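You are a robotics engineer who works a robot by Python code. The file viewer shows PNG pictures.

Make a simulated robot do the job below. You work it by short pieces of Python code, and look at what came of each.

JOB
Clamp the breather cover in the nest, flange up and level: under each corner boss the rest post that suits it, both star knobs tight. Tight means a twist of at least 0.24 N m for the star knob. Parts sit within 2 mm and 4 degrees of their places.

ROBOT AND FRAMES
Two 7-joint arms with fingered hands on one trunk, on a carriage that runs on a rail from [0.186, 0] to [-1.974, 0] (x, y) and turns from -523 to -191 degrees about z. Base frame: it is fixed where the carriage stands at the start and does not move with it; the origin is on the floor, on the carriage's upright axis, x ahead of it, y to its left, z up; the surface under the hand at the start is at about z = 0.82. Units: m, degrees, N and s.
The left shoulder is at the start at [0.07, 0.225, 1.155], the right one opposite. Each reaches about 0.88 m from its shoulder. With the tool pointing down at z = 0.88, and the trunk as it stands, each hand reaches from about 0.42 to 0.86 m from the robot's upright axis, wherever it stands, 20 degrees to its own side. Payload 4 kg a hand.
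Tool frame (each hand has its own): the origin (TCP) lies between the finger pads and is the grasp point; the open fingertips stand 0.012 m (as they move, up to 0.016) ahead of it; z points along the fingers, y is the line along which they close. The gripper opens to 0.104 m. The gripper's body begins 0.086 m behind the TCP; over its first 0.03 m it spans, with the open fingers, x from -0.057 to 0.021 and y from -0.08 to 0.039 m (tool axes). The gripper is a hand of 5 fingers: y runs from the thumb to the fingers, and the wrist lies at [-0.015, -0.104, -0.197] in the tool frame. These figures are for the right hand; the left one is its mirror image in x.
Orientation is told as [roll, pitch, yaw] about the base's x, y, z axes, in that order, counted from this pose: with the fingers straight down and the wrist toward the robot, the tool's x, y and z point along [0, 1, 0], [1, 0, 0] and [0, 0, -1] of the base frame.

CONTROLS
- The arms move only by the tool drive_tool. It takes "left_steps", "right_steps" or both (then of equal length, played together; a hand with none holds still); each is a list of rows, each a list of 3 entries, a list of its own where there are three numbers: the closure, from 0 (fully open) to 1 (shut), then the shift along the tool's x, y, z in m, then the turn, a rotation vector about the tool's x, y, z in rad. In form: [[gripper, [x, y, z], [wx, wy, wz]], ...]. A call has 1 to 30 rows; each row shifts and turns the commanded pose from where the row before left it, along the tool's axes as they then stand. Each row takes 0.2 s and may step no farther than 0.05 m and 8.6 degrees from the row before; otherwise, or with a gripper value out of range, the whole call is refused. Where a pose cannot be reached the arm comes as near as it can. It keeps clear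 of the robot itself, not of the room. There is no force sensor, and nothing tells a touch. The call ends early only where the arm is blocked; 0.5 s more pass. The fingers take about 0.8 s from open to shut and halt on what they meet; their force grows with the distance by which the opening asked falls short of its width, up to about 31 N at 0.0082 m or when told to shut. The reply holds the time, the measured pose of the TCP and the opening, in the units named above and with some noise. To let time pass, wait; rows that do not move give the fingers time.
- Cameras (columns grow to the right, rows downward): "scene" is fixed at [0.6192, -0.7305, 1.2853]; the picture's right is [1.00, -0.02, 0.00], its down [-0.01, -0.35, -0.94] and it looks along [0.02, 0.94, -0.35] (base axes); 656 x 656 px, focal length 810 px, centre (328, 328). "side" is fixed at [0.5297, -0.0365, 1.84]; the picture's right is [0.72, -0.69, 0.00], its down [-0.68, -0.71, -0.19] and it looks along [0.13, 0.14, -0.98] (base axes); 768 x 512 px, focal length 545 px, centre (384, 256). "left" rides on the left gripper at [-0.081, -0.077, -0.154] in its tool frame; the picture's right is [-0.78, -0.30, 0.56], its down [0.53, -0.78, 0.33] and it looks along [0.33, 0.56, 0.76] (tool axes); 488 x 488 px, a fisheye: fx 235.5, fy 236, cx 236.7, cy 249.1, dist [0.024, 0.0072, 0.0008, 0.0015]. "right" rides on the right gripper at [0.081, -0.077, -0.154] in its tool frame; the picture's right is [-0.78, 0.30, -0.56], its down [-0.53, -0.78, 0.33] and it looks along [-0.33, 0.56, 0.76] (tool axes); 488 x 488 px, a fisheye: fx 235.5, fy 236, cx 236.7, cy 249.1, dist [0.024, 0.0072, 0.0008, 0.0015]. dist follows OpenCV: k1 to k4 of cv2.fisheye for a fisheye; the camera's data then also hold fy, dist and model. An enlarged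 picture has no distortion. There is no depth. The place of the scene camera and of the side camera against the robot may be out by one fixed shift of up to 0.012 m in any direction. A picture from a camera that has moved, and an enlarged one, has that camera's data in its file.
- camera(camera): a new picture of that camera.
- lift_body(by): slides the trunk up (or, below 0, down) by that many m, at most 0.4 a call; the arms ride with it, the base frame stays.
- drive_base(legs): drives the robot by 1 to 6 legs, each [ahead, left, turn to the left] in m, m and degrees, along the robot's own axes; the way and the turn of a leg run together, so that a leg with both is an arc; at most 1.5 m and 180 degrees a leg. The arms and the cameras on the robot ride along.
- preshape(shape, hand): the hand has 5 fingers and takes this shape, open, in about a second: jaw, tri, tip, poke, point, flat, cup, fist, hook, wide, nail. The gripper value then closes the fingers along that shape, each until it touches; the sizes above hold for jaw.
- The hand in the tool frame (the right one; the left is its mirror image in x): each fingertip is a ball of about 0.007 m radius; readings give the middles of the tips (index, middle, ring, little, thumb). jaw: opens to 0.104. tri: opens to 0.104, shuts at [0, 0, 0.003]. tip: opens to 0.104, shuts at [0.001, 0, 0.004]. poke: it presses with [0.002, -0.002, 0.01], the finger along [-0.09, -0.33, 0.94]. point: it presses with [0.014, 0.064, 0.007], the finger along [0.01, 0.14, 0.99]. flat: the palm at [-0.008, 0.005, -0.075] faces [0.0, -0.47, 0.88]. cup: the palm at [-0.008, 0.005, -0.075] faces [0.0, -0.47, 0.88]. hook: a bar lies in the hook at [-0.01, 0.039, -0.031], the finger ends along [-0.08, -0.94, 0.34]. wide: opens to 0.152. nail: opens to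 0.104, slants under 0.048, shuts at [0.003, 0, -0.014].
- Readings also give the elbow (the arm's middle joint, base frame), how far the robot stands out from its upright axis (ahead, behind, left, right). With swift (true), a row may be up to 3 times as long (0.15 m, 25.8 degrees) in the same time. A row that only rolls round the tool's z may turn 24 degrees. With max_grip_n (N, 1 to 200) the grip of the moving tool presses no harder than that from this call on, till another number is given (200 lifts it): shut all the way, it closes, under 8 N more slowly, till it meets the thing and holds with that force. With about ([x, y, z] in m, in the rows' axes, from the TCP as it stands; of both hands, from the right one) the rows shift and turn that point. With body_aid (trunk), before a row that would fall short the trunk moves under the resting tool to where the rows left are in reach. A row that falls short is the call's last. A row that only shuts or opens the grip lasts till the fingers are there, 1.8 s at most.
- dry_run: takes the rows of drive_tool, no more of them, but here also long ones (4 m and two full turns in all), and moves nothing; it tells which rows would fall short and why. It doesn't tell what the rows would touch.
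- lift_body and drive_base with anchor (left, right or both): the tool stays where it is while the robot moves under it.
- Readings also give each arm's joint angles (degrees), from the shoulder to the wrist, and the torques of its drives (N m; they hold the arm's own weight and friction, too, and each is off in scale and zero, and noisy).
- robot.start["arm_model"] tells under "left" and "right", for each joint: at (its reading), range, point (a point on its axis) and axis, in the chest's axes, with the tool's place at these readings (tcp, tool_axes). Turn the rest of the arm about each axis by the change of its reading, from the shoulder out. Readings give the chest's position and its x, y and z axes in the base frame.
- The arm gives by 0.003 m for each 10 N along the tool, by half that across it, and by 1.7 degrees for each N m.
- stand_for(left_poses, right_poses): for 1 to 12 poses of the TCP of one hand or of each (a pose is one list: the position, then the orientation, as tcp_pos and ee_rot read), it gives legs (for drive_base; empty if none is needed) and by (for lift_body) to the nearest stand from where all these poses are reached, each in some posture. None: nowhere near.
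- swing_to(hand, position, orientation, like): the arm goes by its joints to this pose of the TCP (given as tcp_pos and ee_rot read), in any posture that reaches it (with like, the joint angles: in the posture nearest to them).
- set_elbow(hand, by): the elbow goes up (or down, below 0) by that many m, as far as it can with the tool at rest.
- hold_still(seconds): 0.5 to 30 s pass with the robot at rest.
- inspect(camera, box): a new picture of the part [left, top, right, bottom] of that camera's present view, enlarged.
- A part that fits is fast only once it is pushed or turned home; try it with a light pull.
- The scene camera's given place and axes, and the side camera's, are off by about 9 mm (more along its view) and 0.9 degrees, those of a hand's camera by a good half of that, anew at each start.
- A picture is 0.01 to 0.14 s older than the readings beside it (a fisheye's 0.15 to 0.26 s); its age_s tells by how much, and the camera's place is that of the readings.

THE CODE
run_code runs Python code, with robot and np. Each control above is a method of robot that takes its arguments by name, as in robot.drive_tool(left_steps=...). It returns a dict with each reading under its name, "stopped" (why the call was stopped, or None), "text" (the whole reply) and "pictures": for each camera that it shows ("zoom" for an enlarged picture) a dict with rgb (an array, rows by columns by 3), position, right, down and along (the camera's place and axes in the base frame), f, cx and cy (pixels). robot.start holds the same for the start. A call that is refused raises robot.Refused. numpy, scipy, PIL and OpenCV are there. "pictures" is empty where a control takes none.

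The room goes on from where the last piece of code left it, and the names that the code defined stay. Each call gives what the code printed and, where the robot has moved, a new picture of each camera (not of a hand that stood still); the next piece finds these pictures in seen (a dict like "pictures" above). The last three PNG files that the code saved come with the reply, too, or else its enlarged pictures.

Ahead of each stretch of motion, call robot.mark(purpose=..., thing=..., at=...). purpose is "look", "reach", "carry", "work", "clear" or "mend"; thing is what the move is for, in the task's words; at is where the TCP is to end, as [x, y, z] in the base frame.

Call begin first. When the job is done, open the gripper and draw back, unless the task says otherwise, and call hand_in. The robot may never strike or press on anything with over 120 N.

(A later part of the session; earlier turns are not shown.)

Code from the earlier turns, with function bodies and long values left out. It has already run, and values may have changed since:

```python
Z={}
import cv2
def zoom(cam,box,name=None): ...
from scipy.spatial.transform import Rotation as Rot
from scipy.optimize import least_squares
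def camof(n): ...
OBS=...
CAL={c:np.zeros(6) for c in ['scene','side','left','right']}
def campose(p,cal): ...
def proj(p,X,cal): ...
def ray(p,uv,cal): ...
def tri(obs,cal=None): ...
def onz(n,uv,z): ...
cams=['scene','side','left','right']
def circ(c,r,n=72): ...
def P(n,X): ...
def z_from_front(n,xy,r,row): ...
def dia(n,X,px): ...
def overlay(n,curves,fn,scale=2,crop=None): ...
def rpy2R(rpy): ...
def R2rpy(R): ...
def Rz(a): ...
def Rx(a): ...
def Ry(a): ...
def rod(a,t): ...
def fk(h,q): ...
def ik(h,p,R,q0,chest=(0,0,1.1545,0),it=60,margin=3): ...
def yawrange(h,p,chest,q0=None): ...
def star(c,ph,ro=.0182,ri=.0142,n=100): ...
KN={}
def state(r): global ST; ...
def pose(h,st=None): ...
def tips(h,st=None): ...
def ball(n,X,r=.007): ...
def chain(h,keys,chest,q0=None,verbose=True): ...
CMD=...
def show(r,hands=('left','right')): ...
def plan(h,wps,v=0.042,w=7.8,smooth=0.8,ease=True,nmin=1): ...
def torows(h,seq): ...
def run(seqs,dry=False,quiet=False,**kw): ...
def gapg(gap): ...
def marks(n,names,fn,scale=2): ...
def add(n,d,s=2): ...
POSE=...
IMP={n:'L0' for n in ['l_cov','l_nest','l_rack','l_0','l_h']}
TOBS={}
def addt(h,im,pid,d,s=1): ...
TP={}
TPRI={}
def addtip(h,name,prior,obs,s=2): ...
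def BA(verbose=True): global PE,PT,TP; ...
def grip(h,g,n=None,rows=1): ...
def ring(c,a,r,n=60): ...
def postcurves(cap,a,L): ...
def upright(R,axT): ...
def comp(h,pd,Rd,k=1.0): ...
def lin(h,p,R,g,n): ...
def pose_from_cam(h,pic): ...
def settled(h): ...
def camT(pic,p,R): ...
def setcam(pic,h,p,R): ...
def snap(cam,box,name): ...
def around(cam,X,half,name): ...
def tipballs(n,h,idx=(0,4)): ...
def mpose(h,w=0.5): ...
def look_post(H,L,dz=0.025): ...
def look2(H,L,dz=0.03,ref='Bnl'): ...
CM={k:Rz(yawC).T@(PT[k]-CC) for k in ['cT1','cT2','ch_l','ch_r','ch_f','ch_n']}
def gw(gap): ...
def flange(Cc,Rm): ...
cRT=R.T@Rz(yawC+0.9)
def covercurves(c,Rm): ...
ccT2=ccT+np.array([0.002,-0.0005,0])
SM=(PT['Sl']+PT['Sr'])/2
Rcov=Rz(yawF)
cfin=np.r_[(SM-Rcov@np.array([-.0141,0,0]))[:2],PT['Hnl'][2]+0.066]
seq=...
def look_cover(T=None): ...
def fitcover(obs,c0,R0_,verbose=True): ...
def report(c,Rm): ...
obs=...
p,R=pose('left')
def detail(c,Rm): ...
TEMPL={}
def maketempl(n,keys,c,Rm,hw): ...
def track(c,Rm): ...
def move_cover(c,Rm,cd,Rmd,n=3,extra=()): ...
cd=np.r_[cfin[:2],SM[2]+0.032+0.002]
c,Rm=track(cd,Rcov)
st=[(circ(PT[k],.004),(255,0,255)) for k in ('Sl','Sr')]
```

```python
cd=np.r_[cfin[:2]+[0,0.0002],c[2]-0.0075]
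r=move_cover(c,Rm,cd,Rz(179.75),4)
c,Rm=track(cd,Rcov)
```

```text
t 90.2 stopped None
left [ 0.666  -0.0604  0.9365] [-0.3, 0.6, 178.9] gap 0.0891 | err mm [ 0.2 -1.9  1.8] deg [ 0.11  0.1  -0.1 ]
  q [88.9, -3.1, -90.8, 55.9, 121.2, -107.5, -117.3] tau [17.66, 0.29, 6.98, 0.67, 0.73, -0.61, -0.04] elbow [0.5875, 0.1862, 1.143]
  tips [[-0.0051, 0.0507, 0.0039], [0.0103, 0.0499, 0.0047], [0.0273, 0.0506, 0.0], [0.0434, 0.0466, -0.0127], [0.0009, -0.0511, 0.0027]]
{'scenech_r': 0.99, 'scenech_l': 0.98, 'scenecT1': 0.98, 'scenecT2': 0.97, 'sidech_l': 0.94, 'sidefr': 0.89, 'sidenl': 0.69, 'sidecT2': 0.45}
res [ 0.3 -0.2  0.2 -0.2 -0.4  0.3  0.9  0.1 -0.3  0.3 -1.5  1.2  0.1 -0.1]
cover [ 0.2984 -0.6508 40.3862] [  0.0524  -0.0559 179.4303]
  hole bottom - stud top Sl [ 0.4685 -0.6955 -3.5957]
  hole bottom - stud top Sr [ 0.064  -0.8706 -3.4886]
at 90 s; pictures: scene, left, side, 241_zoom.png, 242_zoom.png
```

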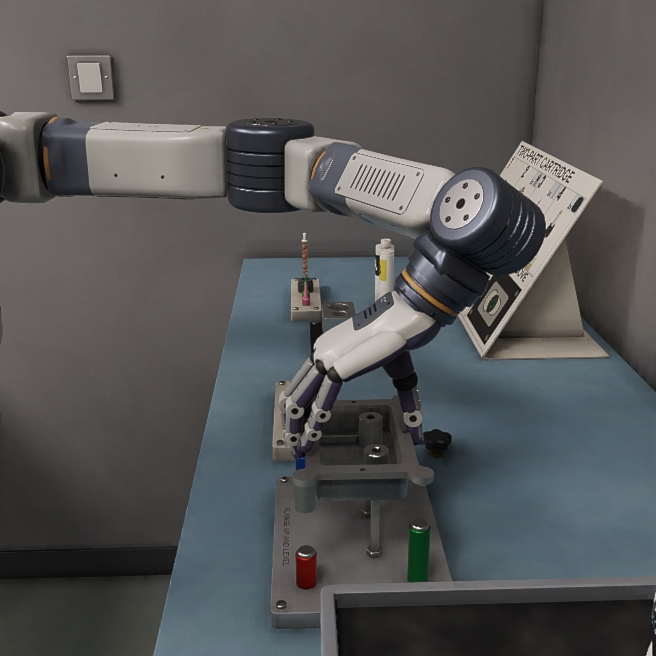

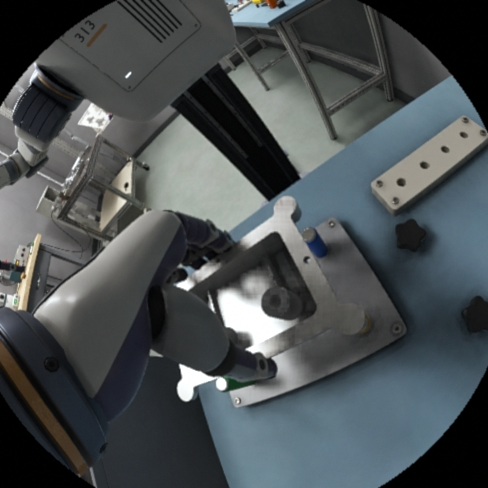

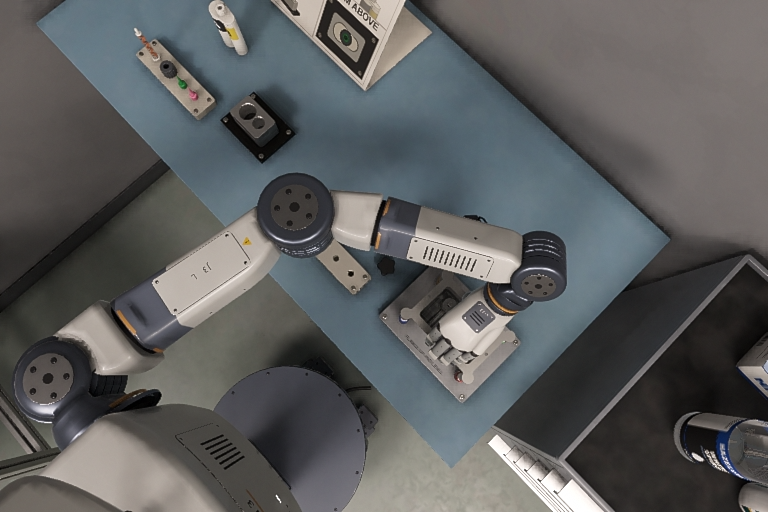

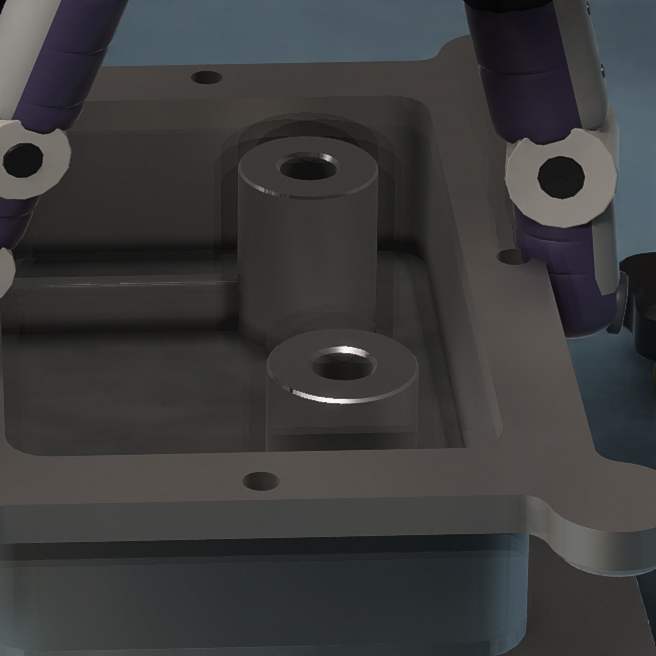

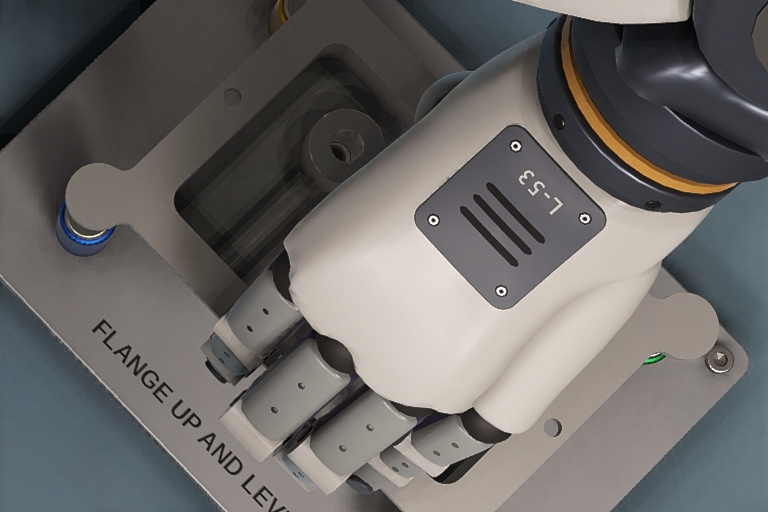

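```python
cd=np.r_[cfin[:2]+[0,0.0001],c[2]-0.014]
r=move_cover(c,Rm,cd,Rz(179.65),4)
c,Rm=track(cd,Rcov)
```

```text
t 91.3 stopped None
left [ 0.6666 -0.0592  0.9214] [-0.3, 0.6, 178.9] gap 0.0888 | err mm [ 1.1 -1.5  0.7] deg [ 0.05  0.15 -0.32]
  q [87.4, -3.0, -91.2, 56.0, 120.0, -106.6, -117.9] tau [17.83, -0.46, 6.9, 0.54, 0.63, -0.67, -0.01] elbow [0.5876, 0.1863, 1.1336]
  tips [[-0.0051, 0.0507, 0.0039], [0.0102, 0.0489, 0.0046], [0.0273, 0.0506, 0.0], [0.0434, 0.0466, -0.0127], [0.0006, -0.053, 0.0028]]
{'scenech_r': 0.99, 'scenech_l': 0.98, 'scenecT1': 0.97, 'scenecT2': 0.9, 'sidech_l': 0.9, 'sidefr': 0.81, 'sidenl': 0.62, 'sidecT2': 0.44}
res [ 0.2  0.5  0.2 -0.1  1.3  0.1  0.1 -0.8  0.5  0.6 -1.9  0.4 -7.1  1.9]
cover [ 0.206   0.0985 24.8629] [  0.3512   0.2189 179.4208]
  hole bottom - stud top Sl [  0.5339  -0.1176 -19.218 ]
  hole bottom - stud top Sr [  0.117   -0.2914 -18.7761]
at 91 s; pictures: scene, left, side, 245_zoom.png, 246_zoom.png
```

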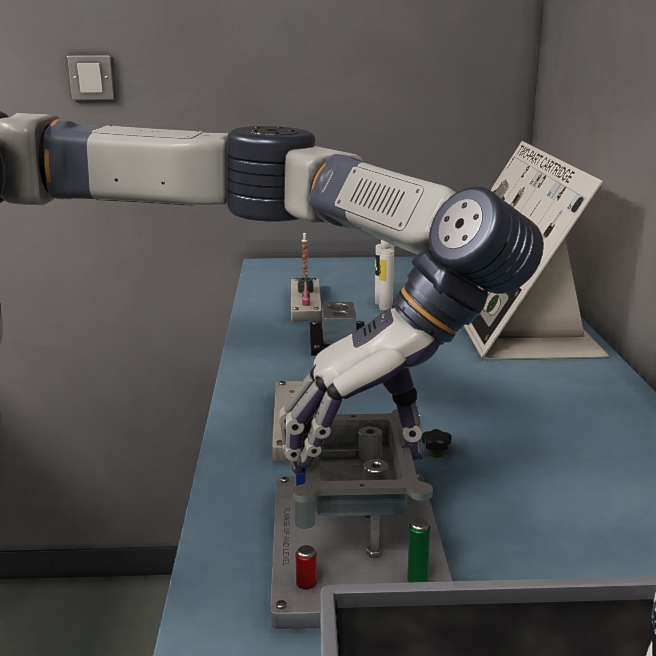

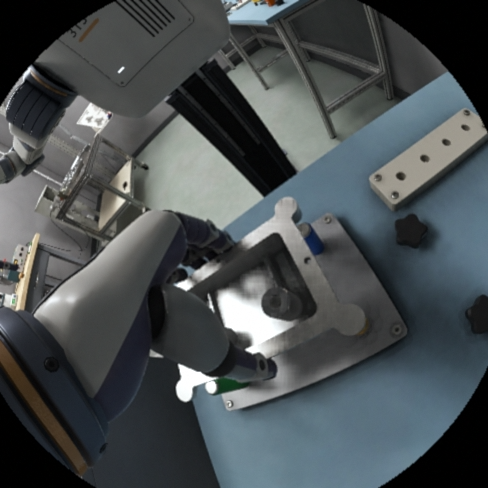

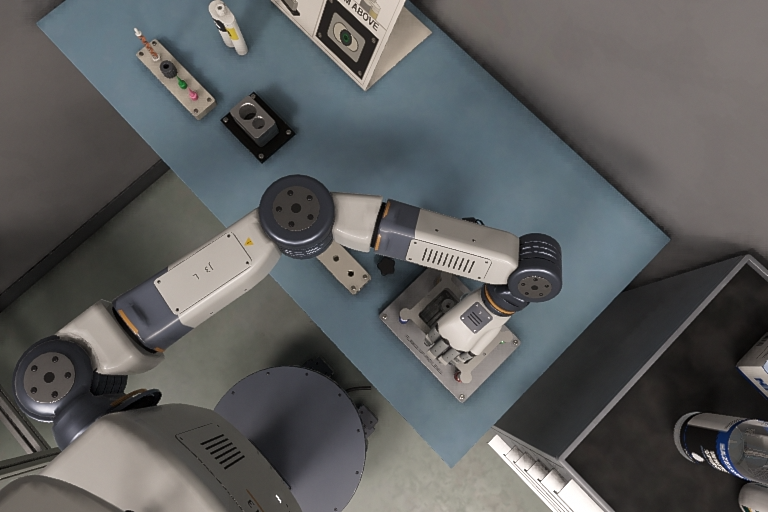

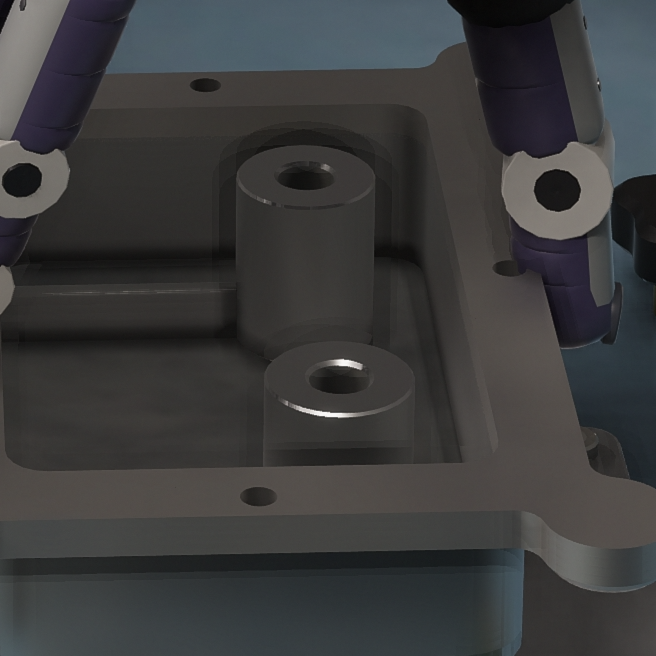

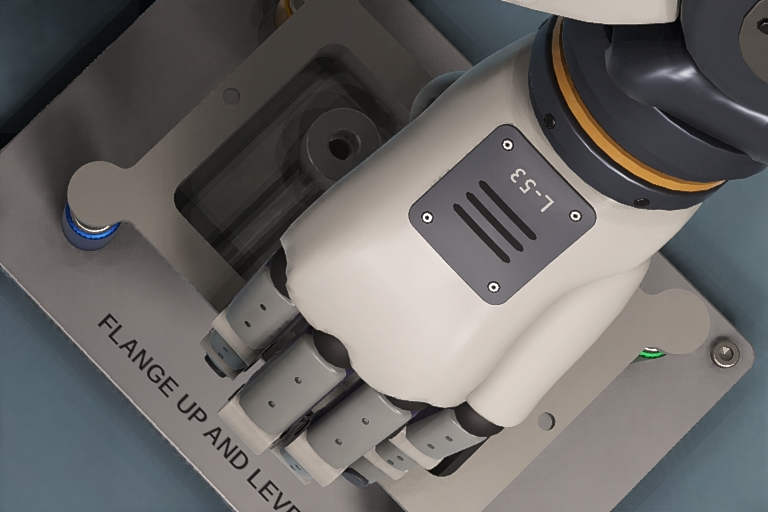

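```python
p,R,g=CMD['left']
r=run({'left':[(p+[-0.0002,0,-dz],R,1.0) for dz in (0.005,0.011,0.017,0.022,0.025,0.0265)]})
c,Rm=track(cfin,Rcov)
around('scene',cfin-[0,0.03,0.02],95,'sc_t'); overlay('sc_t',covercurves(cfin,Rcov),'o1.png',scale=2)
```

```text
t 92.8 stopped None
left [ 0.6658 -0.0581  0.8969] [-0.2, 0.6, 178.9] gap 0.0874 | err mm [ 0.5 -0.4  2.7] deg [-0.05  0.15 -0.32]
  q [84.9, -3.2, -91.8, 55.1, 118.0, -105.3, -119.4] tau [16.91, 0.3, 5.79, -0.03, 0.06, -0.84, -0.02] elbow [0.5888, 0.1878, 1.1194]
  tips [[-0.0042, 0.0492, 0.0044], [0.0102, 0.0489, 0.0046], [0.0281, 0.0518, 0.0001], [0.0434, 0.0466, -0.0127], [0.0006, -0.053, 0.0028]]
{'scenech_r': 0.95, 'scenech_l': 0.96, 'scenecT1': 0.29, 'scenecT2': 0.5, 'sidech_l': 0.87, 'sidefr': 0.9, 'sidenl': 0.59, 'sidecT2': 0.49}
res [ 0.2 -0.   0.2  0.1  0.9  0.8 -3.5 -0.3]
cover [ 0.0519  0.1368 -0.1488] [ -0.2121   1.7652 179.3293]
  hole bottom - stud top Sl [  1.2866   0.2025 -43.5192]
  hole bottom - stud top Sr [  0.7761   0.0289 -43.7083]
at 93 s; pictures: scene, left, side, o1.png
```

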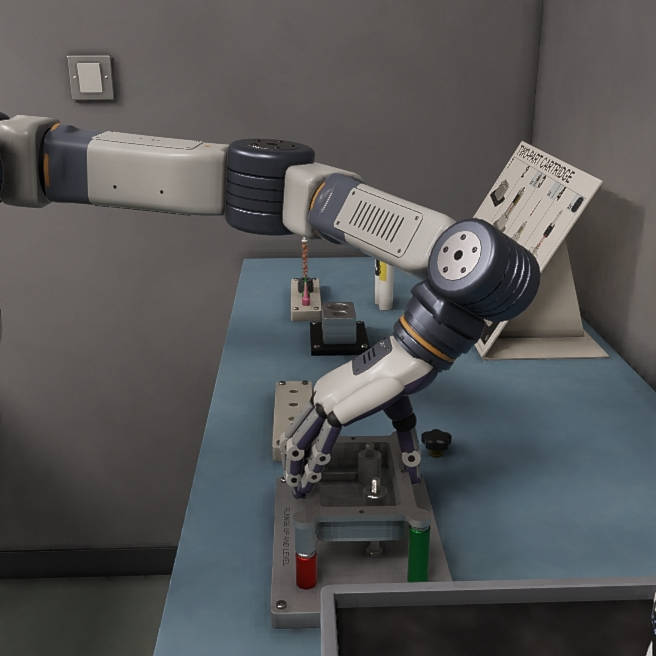

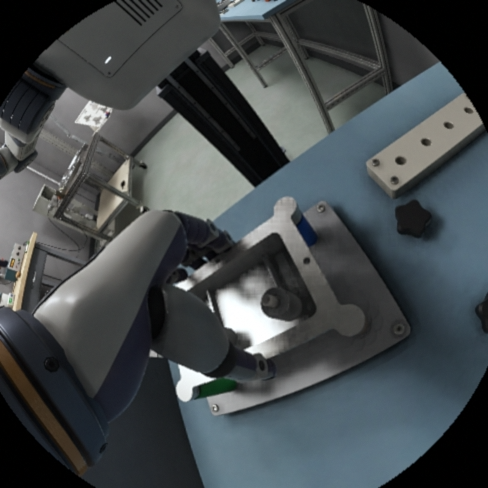

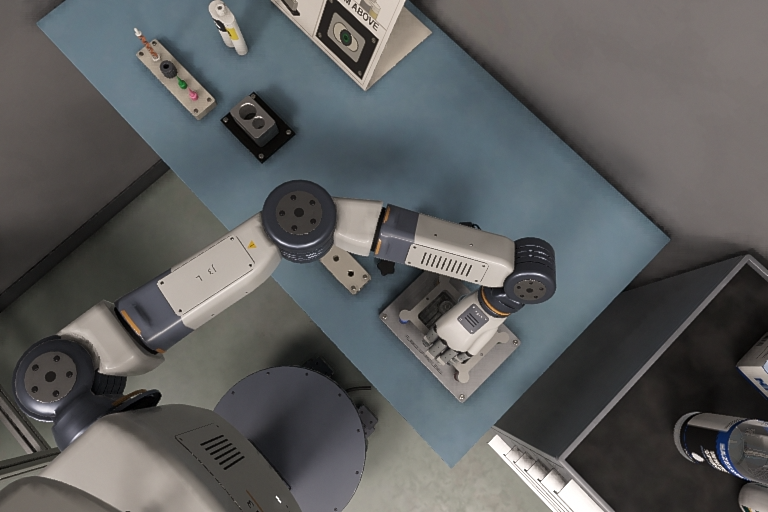

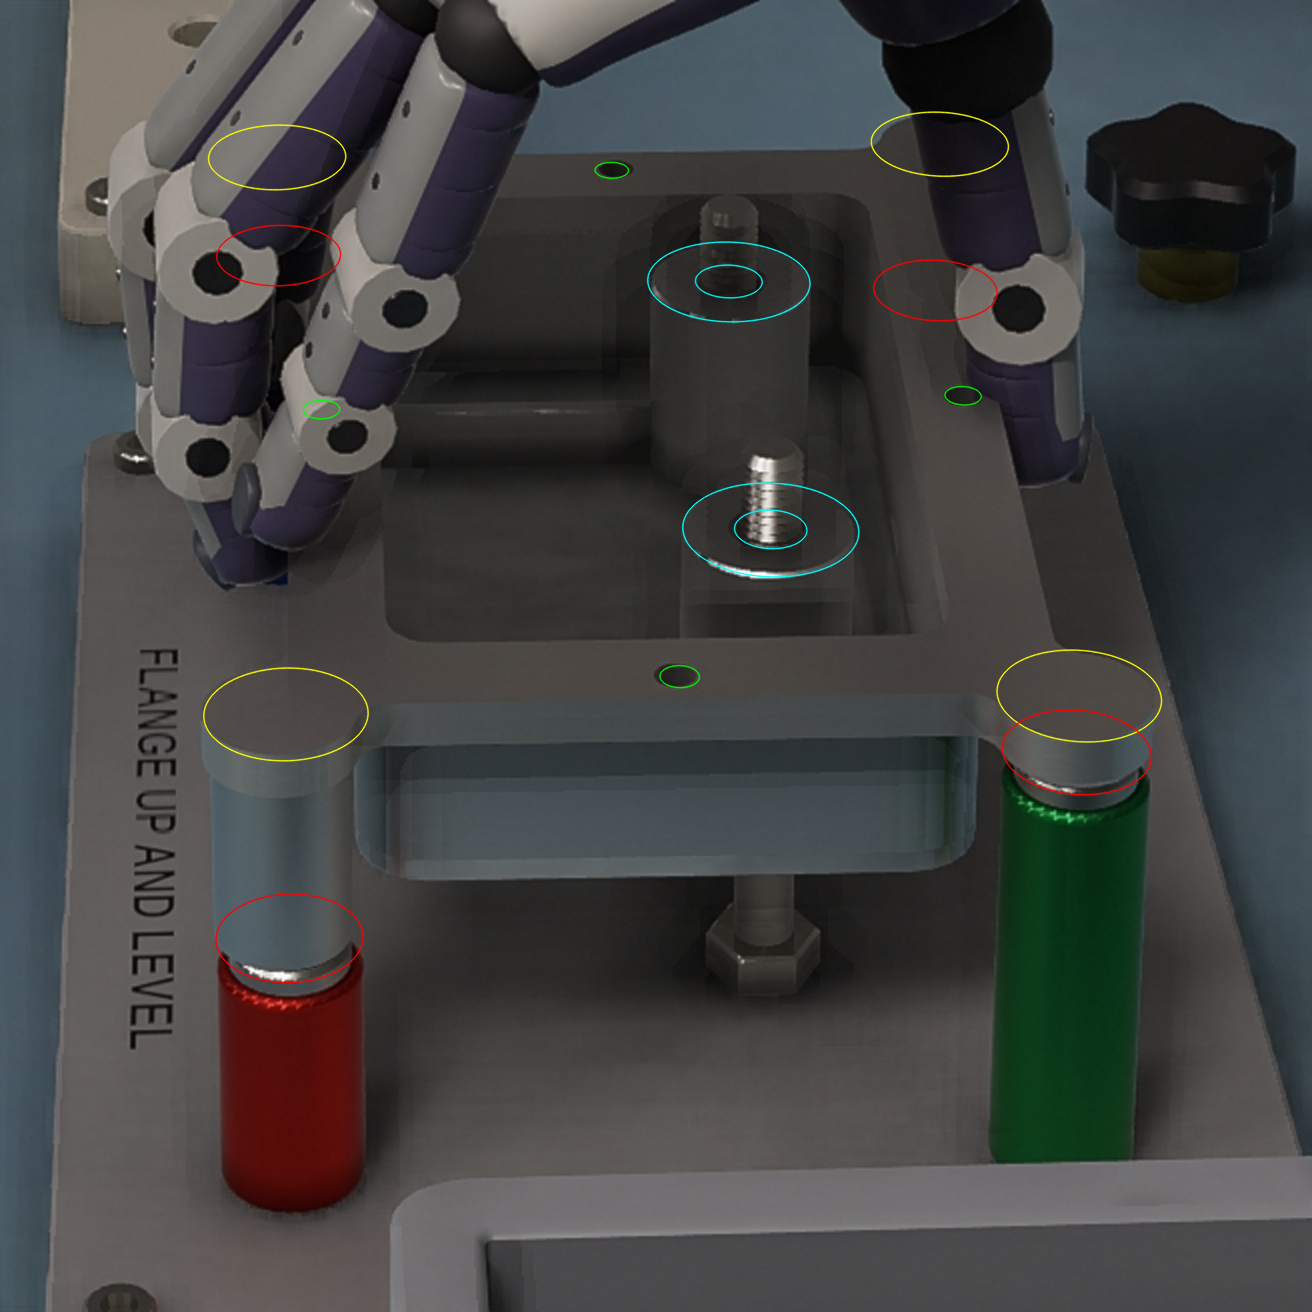

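```python
POSE['L7']=('left',)+pose('left')
snap('left',[295,150,440,360],'l_d1'); snap('left',[180,290,430,440],'l_d2'); IMP['l_d1']='L7'; IMP['l_d2']='L7'
p,R=pose('left'); around('side',p+R@np.array([0.011,-0.012,-0.125]),42,'side_h7')
marks('l_d1',['Bnl','Bfl','R4','R3','Sl'],'o1.png'); marks('l_d2',['Bfr','Bfl','Sl'],'o2.png')
overlay('side_h7',[(ball('side_h7',p+R@TP[('left',k)],.001),(255,255,0)) for k in 'abcd'],'o3.png',scale=2)
```

```text
at 93 s; pictures: o1.png, o2.png, o3.png
```

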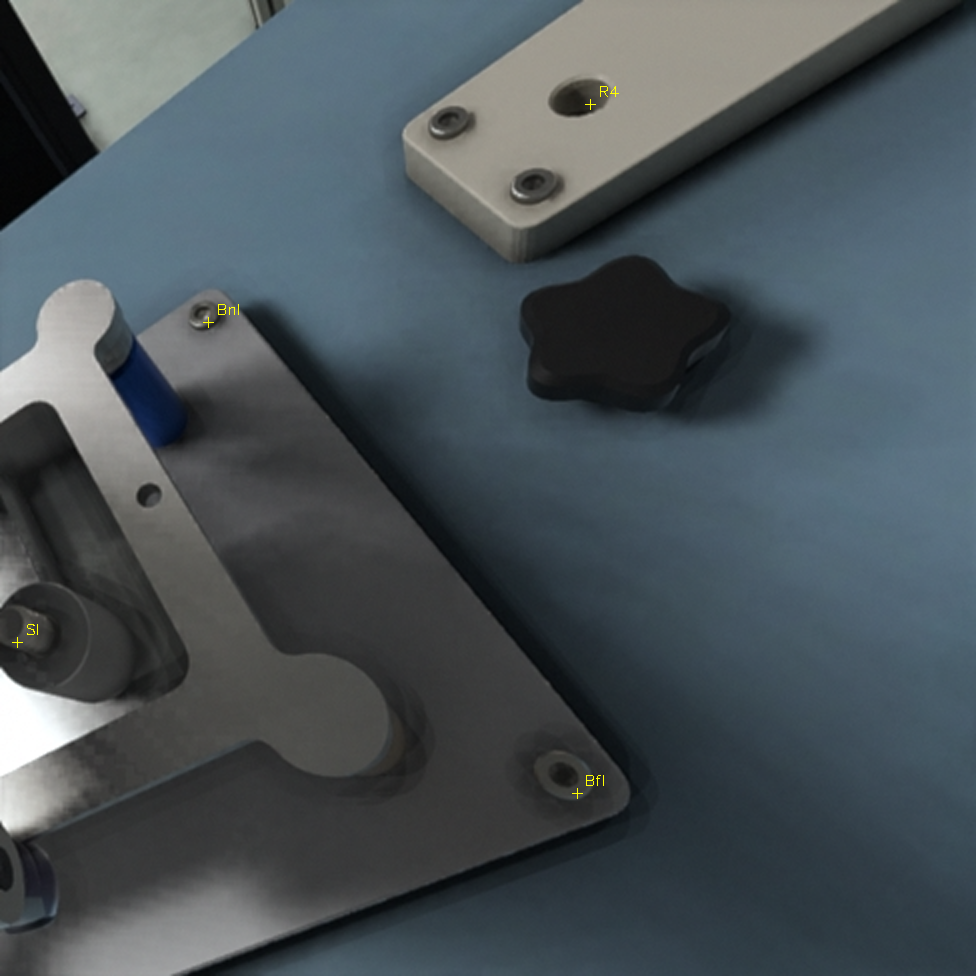

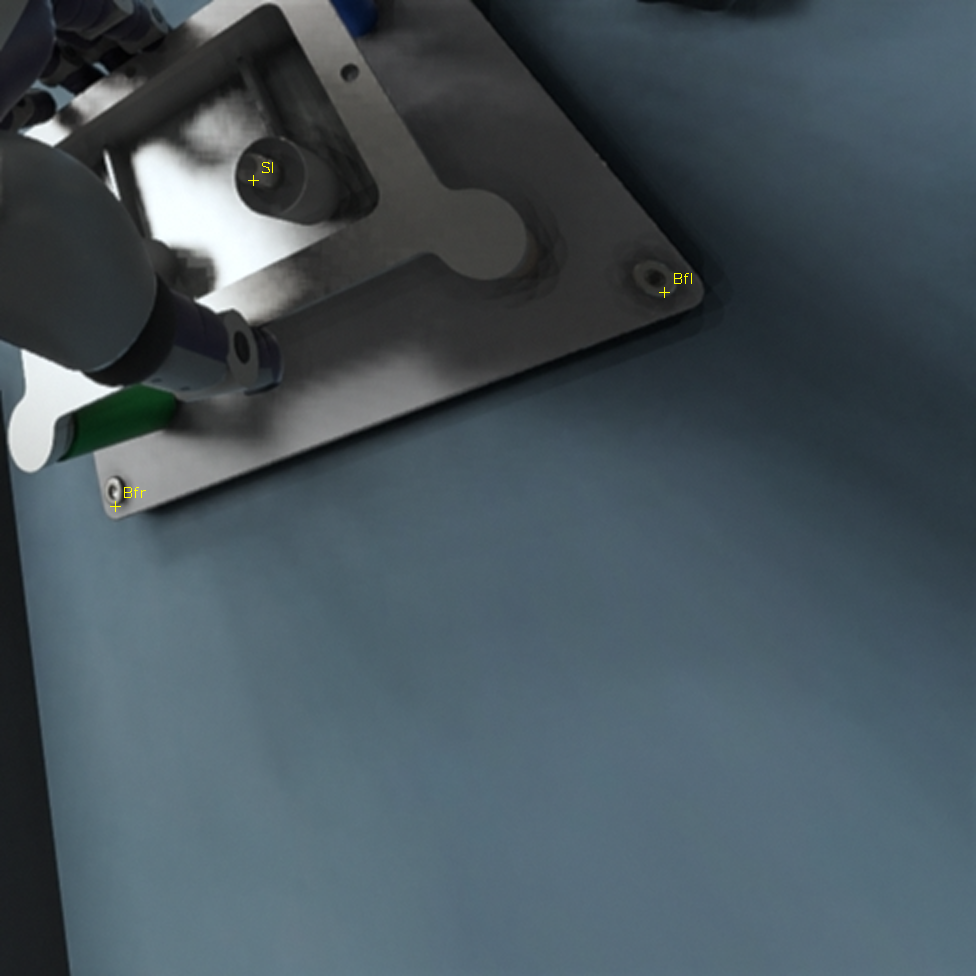

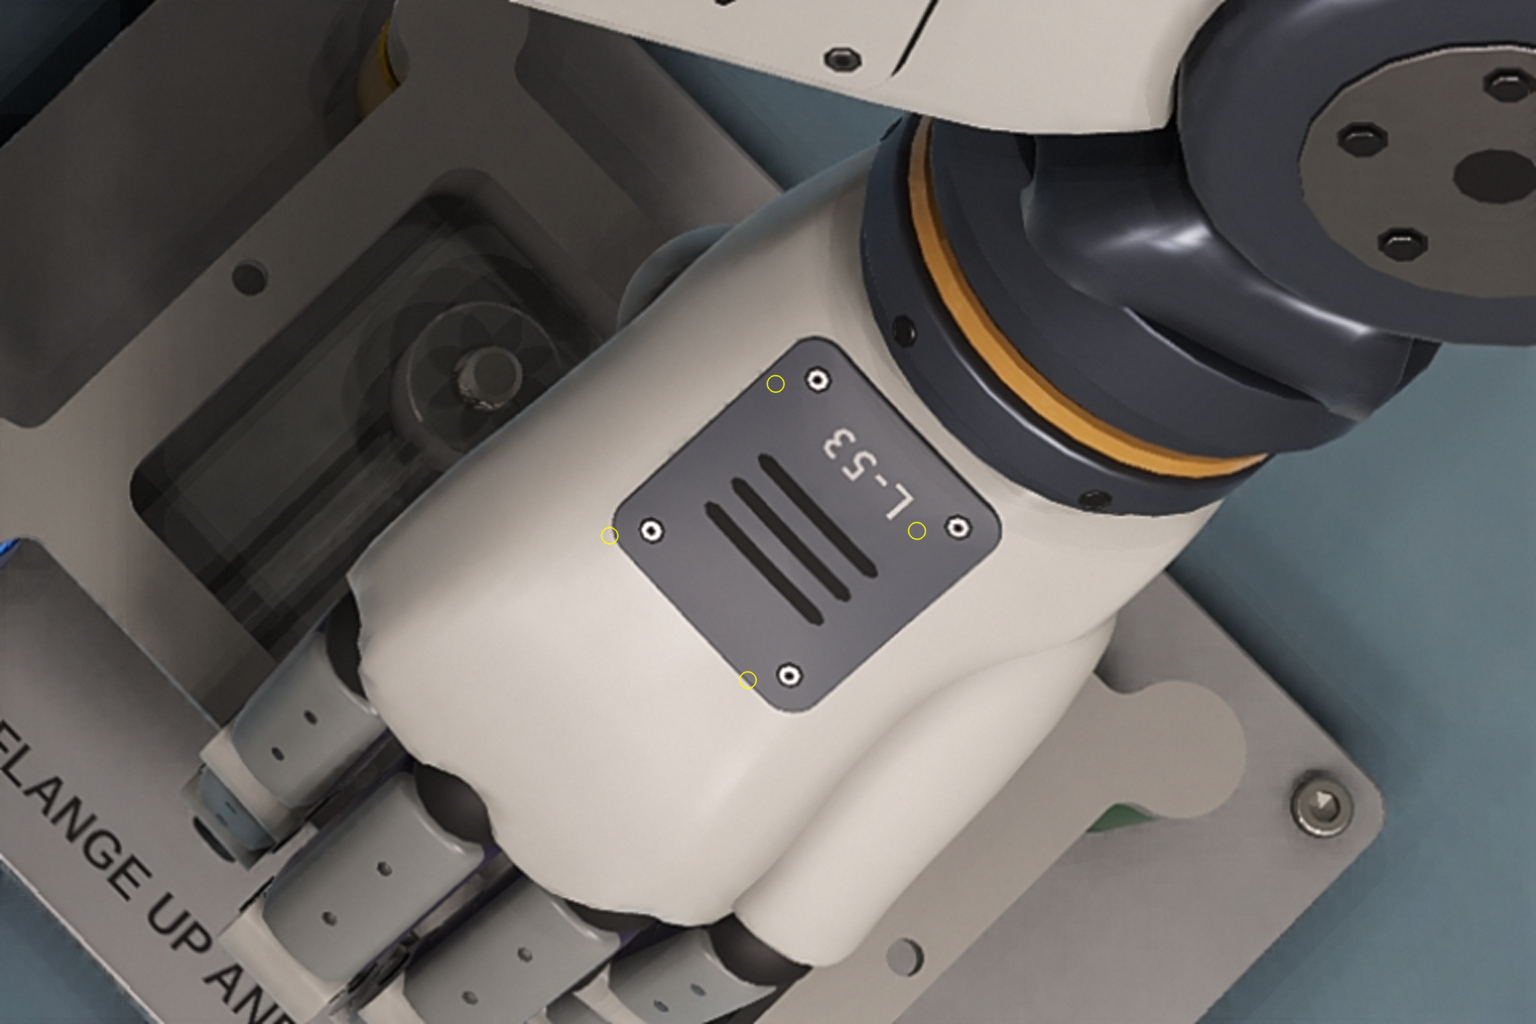

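```python
add('l_d1',{'R4':(578,96),'Bnl':(204,314),'Bfl':(563,774),'Sl':(12,624)})
add('l_d2',{'Bfl':(654,277),'Bfr':(113,491)})
addt('left','side_h7','L7',dict(a=(958,527),b=(817.5,379.5),c=(789,675.5),d=(651.5,530.5)),s=2)
OLD=dict(PT=dict(PT),CAL=dict(CAL))
def BA2():
    global PT,TP,PE
    names=list(OBS); tn=list(TOBS); pids=list(POSE)
    x0=np.r_[np.concatenate([CAL[c] for c in cams]),np.concatenate([PT[n] for n in names]),np.concatenate([TP[k] for k in tn]),np.zeros(6*len(pids))]
    o1=24;o2=o1+3*len(names);o3=o2+3*len(tn); byim={}
    for i,n in enumerate(names):
        for im,uv in OBS[n].items(): byim.setdefault(im,[]).append((0,i,None,uv,0.7))
    for i,k in enumerate(tn):
        for (im,pid),uv in TOBS[k].items(): byim.setdefault(im,[]).append((1,i,pid,uv,3.0 if k in TPRI else 0.7))
    def res(x):
        cal={c:x[6*i:6*i+6] for i,c in enumerate(cams)}
        Pw=x[o1:o2].reshape(-1,3);T=x[o2:o3].reshape(-1,3);E=dict(zip(pids,x[o3:].reshape(-1,6)))
        ER={k:Rot.from_rotvec(e[3:]).as_matrix() for k,e in E.items()}; r=[]
        for im,L_ in byim.items():
            X=np.array([Pw[i] if t==0 else POSE[pid][1]+E[pid][:3]+ER[pid]@POSE[pid][2]@T[i] for t,i,pid,uv,sg in L_])
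            if im in IMP:
                pid=IMP[im]; p=POSE[pid][1]; X=(X-p-E[pid][:3])@ER[pid]+p
            e=proj(Z[im],X,cal[camof(im)])-np.array([l[3] for l in L_]); r.append((e/np.array([l[4] for l in L_])[:,None]).ravel())
        for c in cams:
            s=1 if c in('scene','side') else 0.55
            r+= [cal[c][:3]/(np.array([.007,.007,.010])*s),cal[c][3:]/(np.radians(.55)*s)]
        for e in E.values(): r+=[e[:3]/0.0009,e[3:]/np.radians(0.15)]
        for i,k in enumerate(tn):
            if k in TPRI: r.append((T[i]-TPRI[k])/0.001)
        for grp in (['Hnl','Hfl','Hnr','Hfr'],['Bnl','Bfl','Bnr','Bfr'],['R1','R2','R3','R4'],['ch_l','ch_r','ch_f','ch_n'],['Sl','Sr']):
            zs=np.array([Pw[names.index(g)][2] for g in grp]); r.append((zs-zs.mean())/0.0001)
        return np.concatenate(r)
    s=least_squares(res,x0,loss='soft_l1',x_scale=1e-3)
    for i,c in enumerate(cams): CAL[c]=s.x[6*i:6*i+6]
    PT=dict(zip(names,s.x[o1:o2].reshape(-1,3))); TP=dict(zip(tn,s.x[o2:o3].reshape(-1,3))); PE=dict(zip(pids,s.x[o3:].reshape(-1,6)))
    print('cost',s.cost)
    for c in cams: print(c,CAL[c][:3]*1000,np.degrees(CAL[c][3:]))
    for n in ['Hnl','Hfr','Sl','Sr','green','blue']: print(n,PT[n],(PT[n]-OLD['PT'][n])*1000)
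    print(TP); print({k:(np.round(e[:3]*1000,1),np.round(np.degrees(e[3:]),2)) for k,e in PE.items()})
BA2()
ZT=PT['Hnl'][2]-0.0166
for k,n,uvs,sn,suv in [('k1','side_k1',[(382,152),(511,207),(499,355),(359,383),(280,260)],'sc_green',(206,466)),('k2','side_k2',[(305,167),(452,167),(497,289),(379,381),(263,288)],'sc_blue',(128,90))]:
    pts=np.array([onz(n,uv,ZT+.0232) for uv in uvs]); c2=pts.mean(0)
    ang=np.degrees(np.arctan2(*(pts-c2)[:,[1,0]].T)); ph=np.degrees(np.angle(np.exp(5j*np.radians(ang)).mean()))/5
    print(k,c2,ph,tri({n:np.mean(uvs,0),sn:suv})); KN[k]=(np.r_[c2[:2],ZT+.0252],ph)
```

```text
cost 62.4030127127507
scene [-2.5979 -2.2082 14.7714] [0.1182 0.9317 0.6376]
side [-2.2357 -6.2359  3.8006] [0.2604 0.0545 0.1181]
left [-3.7447 -4.2281  9.5337] [ 0.3039 -0.3208 -0.3384]
right [ 0.9764 -5.2276  2.3505] [0.7495 0.0197 0.096 ]
Hnl [0.6181 0.0057 0.8349] [-2.0697  0.4274  0.5904]
Hfr [ 0.714  -0.1367  0.835 ] [-2.0002  0.5036  0.5515]
Sl [ 0.6804 -0.0334  0.913 ] [-1.929   0.3259  0.6887]
Sr [ 0.6802 -0.0974  0.9129] [-1.9146  0.3688  0.6486]
green [0.6768 0.1806 0.8878] [-2.0106  0.592   0.7201]
blue [ 0.8116 -0.0275  0.8796] [-1.8404  0.5737  0.4677]
{('left', 'a'): array([ 0.0251, -0.0247, -0.1339]), ('left', 'b'): array([ 0.0007, -0.0248, -0.134 ]), ('left', 'c'): array([ 0.025 ,  0.0001, -0.1153]), ('left', 'd'): array([ 0.0007,  0.0002, -0.1155]), ('left', 'i1'): array([-0.0005,  0.0273,  0.0043]), ('left', 't1'): array([-0.0009, -0.0283,  0.0035])}
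{'L0': (array([0.3, 0.3, 0.6]), array([-0.05, -0.04, -0.02])), 'R0': (array([0.2, 0. , 0. ]), array([ 0.03, -0.05,  0.01])), 'L1': (array([-0. ,  1.3, -0.3]), array([0.18, 0.01, 0.13])), 'L3': (array([ 0.3, -0. ,  0. ]), array([ 0.01, -0.01, -0.01])), 'L5': (array([-0.1, -0.4,  0. ]), array([0.12, 0.05, 0.06])), 'L6': (array([-0.9, -1. , -0. ]), array([-0.05,  0.01, -0.11])), 'L7': (array([ 0. , -0.2, -0.2]), array([0.34, 0.06, 0.01]))}
k1 [0.6638 0.0978 0.8415] -13.393476466820369 [0.6638 0.0976 0.8434]
k2 [0.7714 0.1116 0.8415] 9.692854976209105 [0.7708 0.1112 0.8439]
at 93 s; pictures: none, as the robot has not moved
```

```python
SM=(PT['Sl']+PT['Sr'])/2; cfin=np.r_[(SM-Rcov@np.array([-.0141,0,0]))[:2],PT['Hnl'][2]+0.066]
p,R,g=CMD['left']; go=gw(0.116)
robot.mark(purpose='clear',thing='breather cover',at=[float(x) for x in p+[0,0,0.05]])
r=run({'left':[(p+[0,0,0.0015],R,gw(0.10)),(p+[0,0,0.002],R,go),(p+[0,0,0.003],R,go)]},quiet=True)
print(ST['left_finger_gap'])
K,ph=KN['k1']; Rk=rpy2R([0,0,ph]); gk=K-[0,0,0.007]-Rk@np.array([0,0,0.0035])
robot.mark(purpose='reach',thing='star knob',at=[float(x) for x in gk])
seq=plan('left',[(p+[0,0,0.045],R,go),(np.array([0.668,0.02,0.965]),rpy2R([0,0,-100]),0.2),(gk+[0,-0.005,0.085],rpy2R([0,0,-25]),0.2),(gk+[0,0,0.055],Rk,0.3)],v=0.04,w=8.0)
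rr=robot.dry_run(left_steps=torows('left',seq[1::2])); print(len(seq),rr['text'])
if 'every row' in rr['text'] and ST['left_finger_gap']>0.105:
    r=run({'left':seq})
    r=robot.preshape(shape='tri',hand='left'); CMD['left'][2]=0.0; show(r,['left'])
    around('scene',cfin-[0,0.0,0.02],100,'sc_t'); overlay('sc_t',covercurves(cfin,Rcov),'o1.png',scale=2)
```

```text
0.113
26 every row is in reach
left fingertips at the last pose, as now bent (base frame): [[0.723, 0.077, 0.895], [0.731, 0.093, 0.896], [0.735, 0.109, 0.899], [0.736, 0.124, 0.919], [0.6, 0.112, 0.898]]
t 100.2 stopped None
left [0.665  0.0971 0.8955] [-0.2, -0.1, -13.8] gap 0.1059 | err mm [ 1.2 -0.7  0.5] deg [-0.22 -0.05 -0.41]
  q [95.6, 43.2, -107.4, 126.1, 47.4, -66.7, 81.5] tau [12.44, -0.3, 7.03, 1.0, -0.68, 0.06, -0.02] elbow [0.5069, 0.4416, 1.1669]
  tips [[-0.0064, 0.0559, 0.0039], [0.0103, 0.0597, 0.0029], [0.0282, 0.061, 0.0006], [0.0436, 0.0573, -0.0199], [0.0002, -0.0598, 0.0015]]
t 101.1 stopped None
left [0.6649 0.0972 0.8957] [-0.1, -0.1, -13.8] gap 0.0979 | err mm [ 1.1 -0.6  0.7] deg [-0.12 -0.07 -0.41]
  q [95.6, 43.2, -107.4, 126.1, 47.4, -66.7, 81.4] tau [12.81, -0.55, 7.1, 0.61, -0.55, 0.18, -0.02] elbow [0.5071, 0.4443, 1.1661]
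  tips [[-0.0077, 0.0579, 0.0037], [0.0087, 0.0583, 0.0044], [0.0248, -0.007, -0.0527], [0.0364, -0.0085, -0.0585], [0.0002, -0.0586, 0.0015]]
at 101 s; pictures: scene, left, side, o1.png
```

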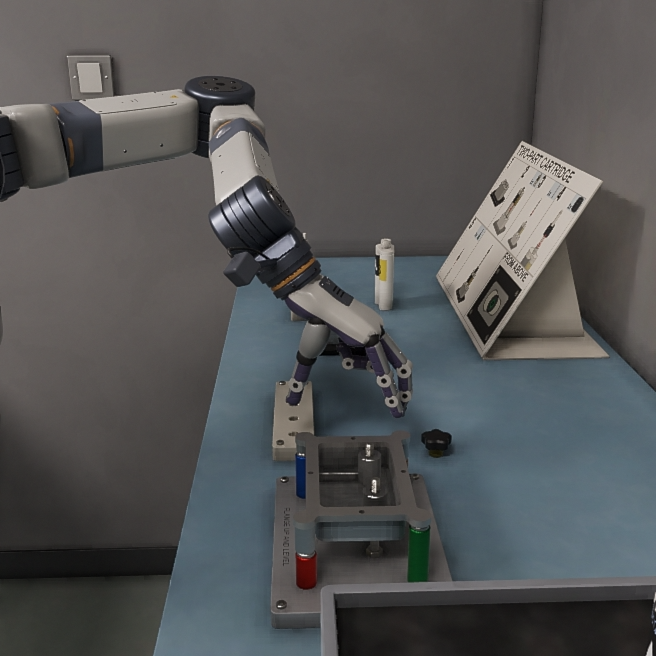

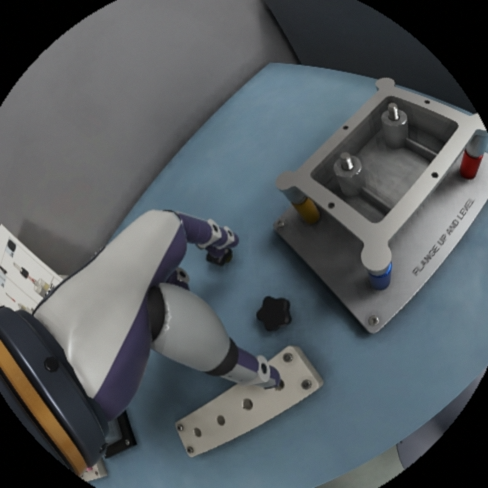

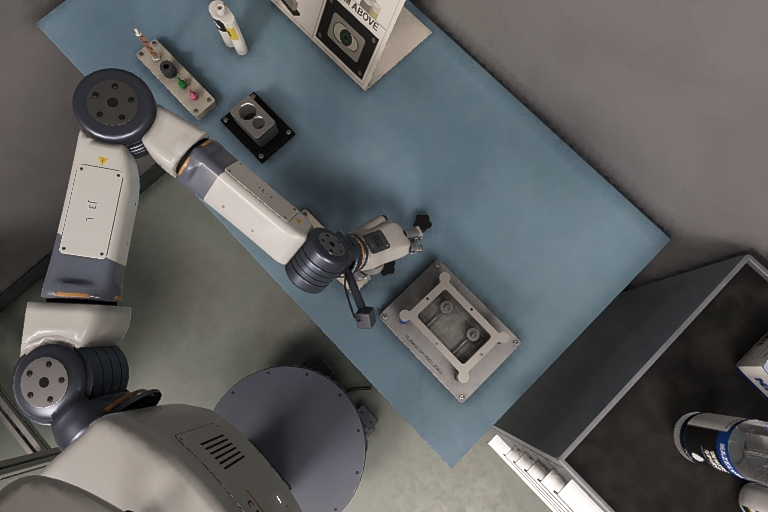

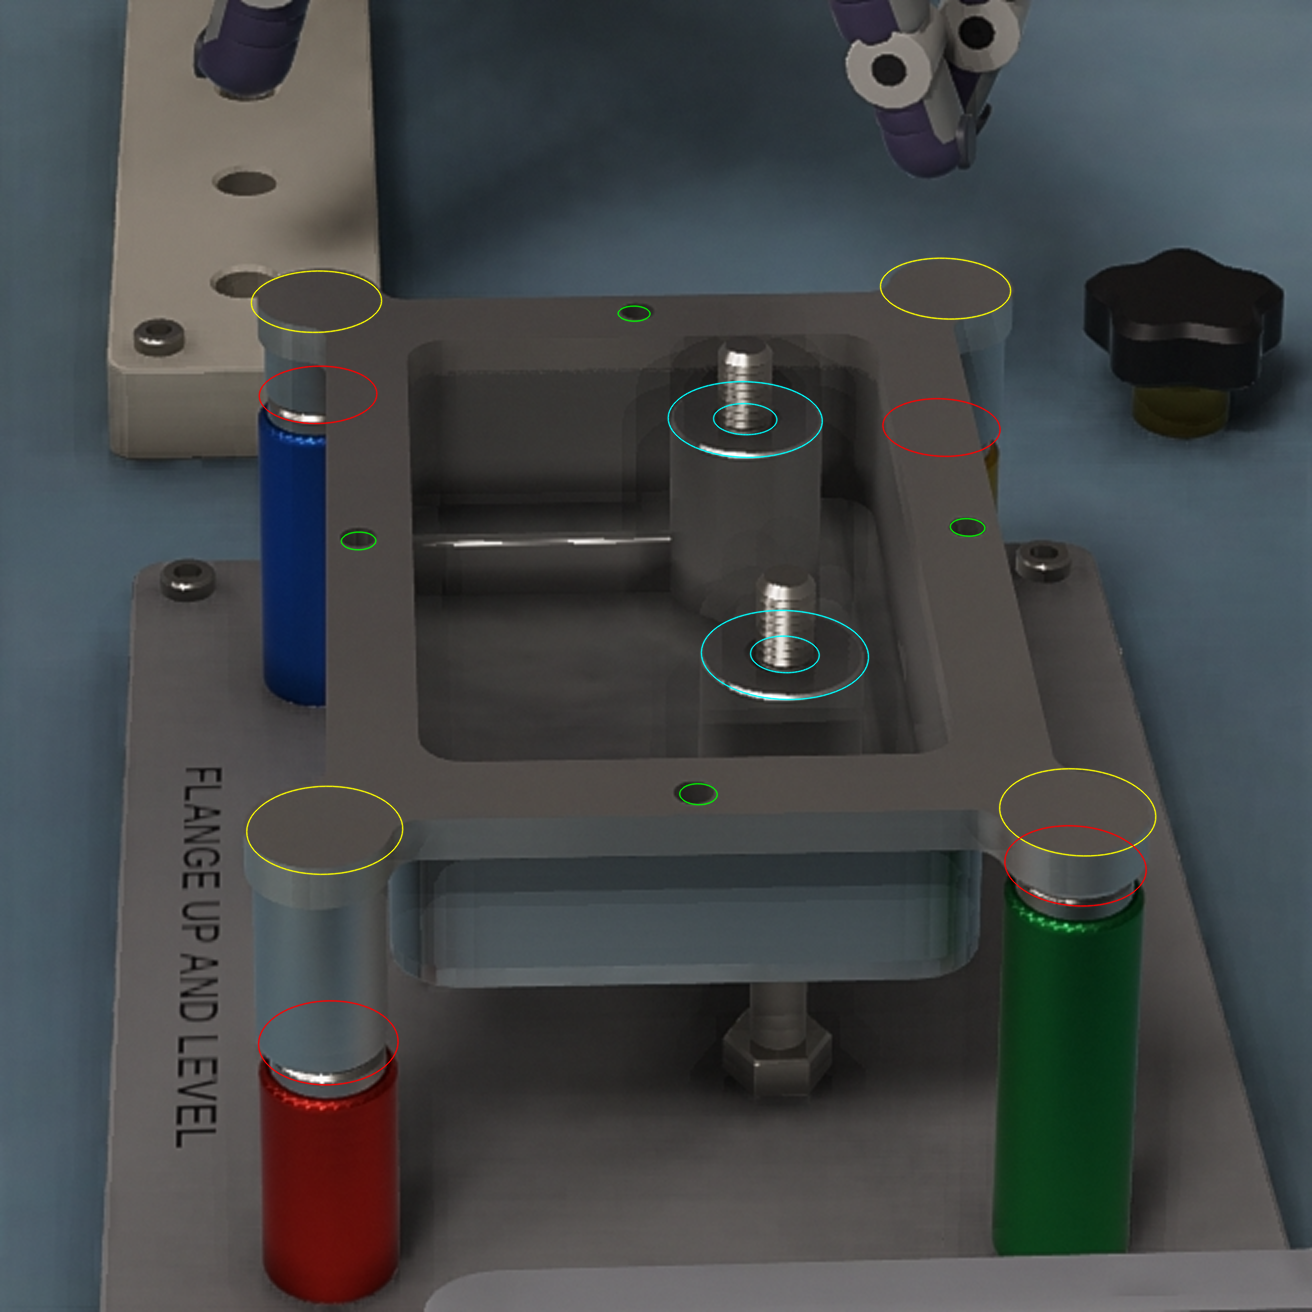

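```python
print('rack corner',onz('side_posts',(305,362),PT['R4'][2]))
CH=np.array([0.1772,0,1.1545,0])
for S in ('Sl','Sr'):
    s=PT[S]+[0,0,0.022]
    print(S); chain('left',[('pick',gk,[0,0,58.6]),('up',gk+[0,0,.11],[0,0,58.6]),('stud',s,[0,0,58.6]),('0',s,[0,0,0]),('-90',s,[0,0,-90]),('-157',s,[0,0,-157]),('-190',s,[0,0,-190]),('58',s,[0,0,58.6]),('80',s,[0,0,82])],CH,ST['left_joint angles'])
def knobcurves(top,Rm):
    T=lambda pts: top+pts@Rm.T
    return [(T(star([0,0,-.002],0)),(255,255,0)),(T(star([0,0,-.011],0)),(255,0,0)),(T(circ([0,0,-.0252],.0085)),(0,255,0))]
around('left',K,50,'l_t'); overlay('l_t',knobcurves(K,Rz(ph)),'o1.png',scale=2)
```

```text
rack corner [0.6299 0.1039 0.8371]
Sl
   pick err 0.000/0.000 [  86.   20. -106.  107.   61. -106.  148.] [0.57 0.32 1.13]
   up err 0.000/0.000 [ 109.   19. -112.  111.   82. -101.  147.] [0.56 0.32 1.25]
   stud err 0.000/0.000 [ 108.   -4. -113.   89.   89.  -98.  147.] [0.57 0.18 1.25]
   0 err 0.000/0.000 [ 100.   15. -104.  110.   58.  -81.  102.] [0.58 0.29 1.21]
   -90 err 0.000/0.000 [ 79.  26. -79.  95.  95. -63. -25.] [0.56 0.36 1.1 ]
   -157 err 0.000/0.000 [  83.    7.  -81.   63.  116. -100.  -97.] [0.58 0.25 1.11]
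   -190 err 0.000/0.000 [  89.   -3.  -94.   53.  120. -112. -129.] [0.59 0.19 1.15]
   58 err 0.000/0.000 [ 105.   -3. -110.   89.   86. -101.  147.] [0.58 0.19 1.24]
   80 err 0.000/0.000 [ 108.   -9. -116.   77.  103. -102.  160.] [0.57 0.15 1.25]
Sr
   pick err 0.000/0.000 [  86.   20. -106.  107.   61. -106.  148.] [0.57 0.32 1.13]
   up err 0.000/0.000 [ 109.   19. -112.  111.   82. -101.  147.] [0.56 0.32 1.25]
   stud err 0.000/0.000 [ 105.  -15. -111.   76.   90. -100.  144.] [0.56 0.12 1.23]
   0 err 0.000/0.000 [ 100.    4. -103.  101.   60.  -82.  103.] [0.58 0.23 1.21]
   -90 err 0.000/0.000 [ 79.  16. -80.  89.  92. -62. -21.] [0.57 0.3  1.1 ]
   -157 err 0.000/0.000 [  83.   -4.  -80.   52.  114. -100.  -97.] [0.58 0.18 1.11]
   -190 err 0.010/0.010 [  90.  -17.  -96.   35.  120. -112. -133.] [0.57 0.11 1.15]
   58 err 0.000/0.000 [ 103.  -14. -108.   76.   86. -103.  144.] [0.57 0.13 1.22]
   80 err 0.000/0.000 [ 103.  -19. -112.   62.  100. -107.  157.] [0.56 0.1  1.22]
at 103 s; pictures: o1.png
```

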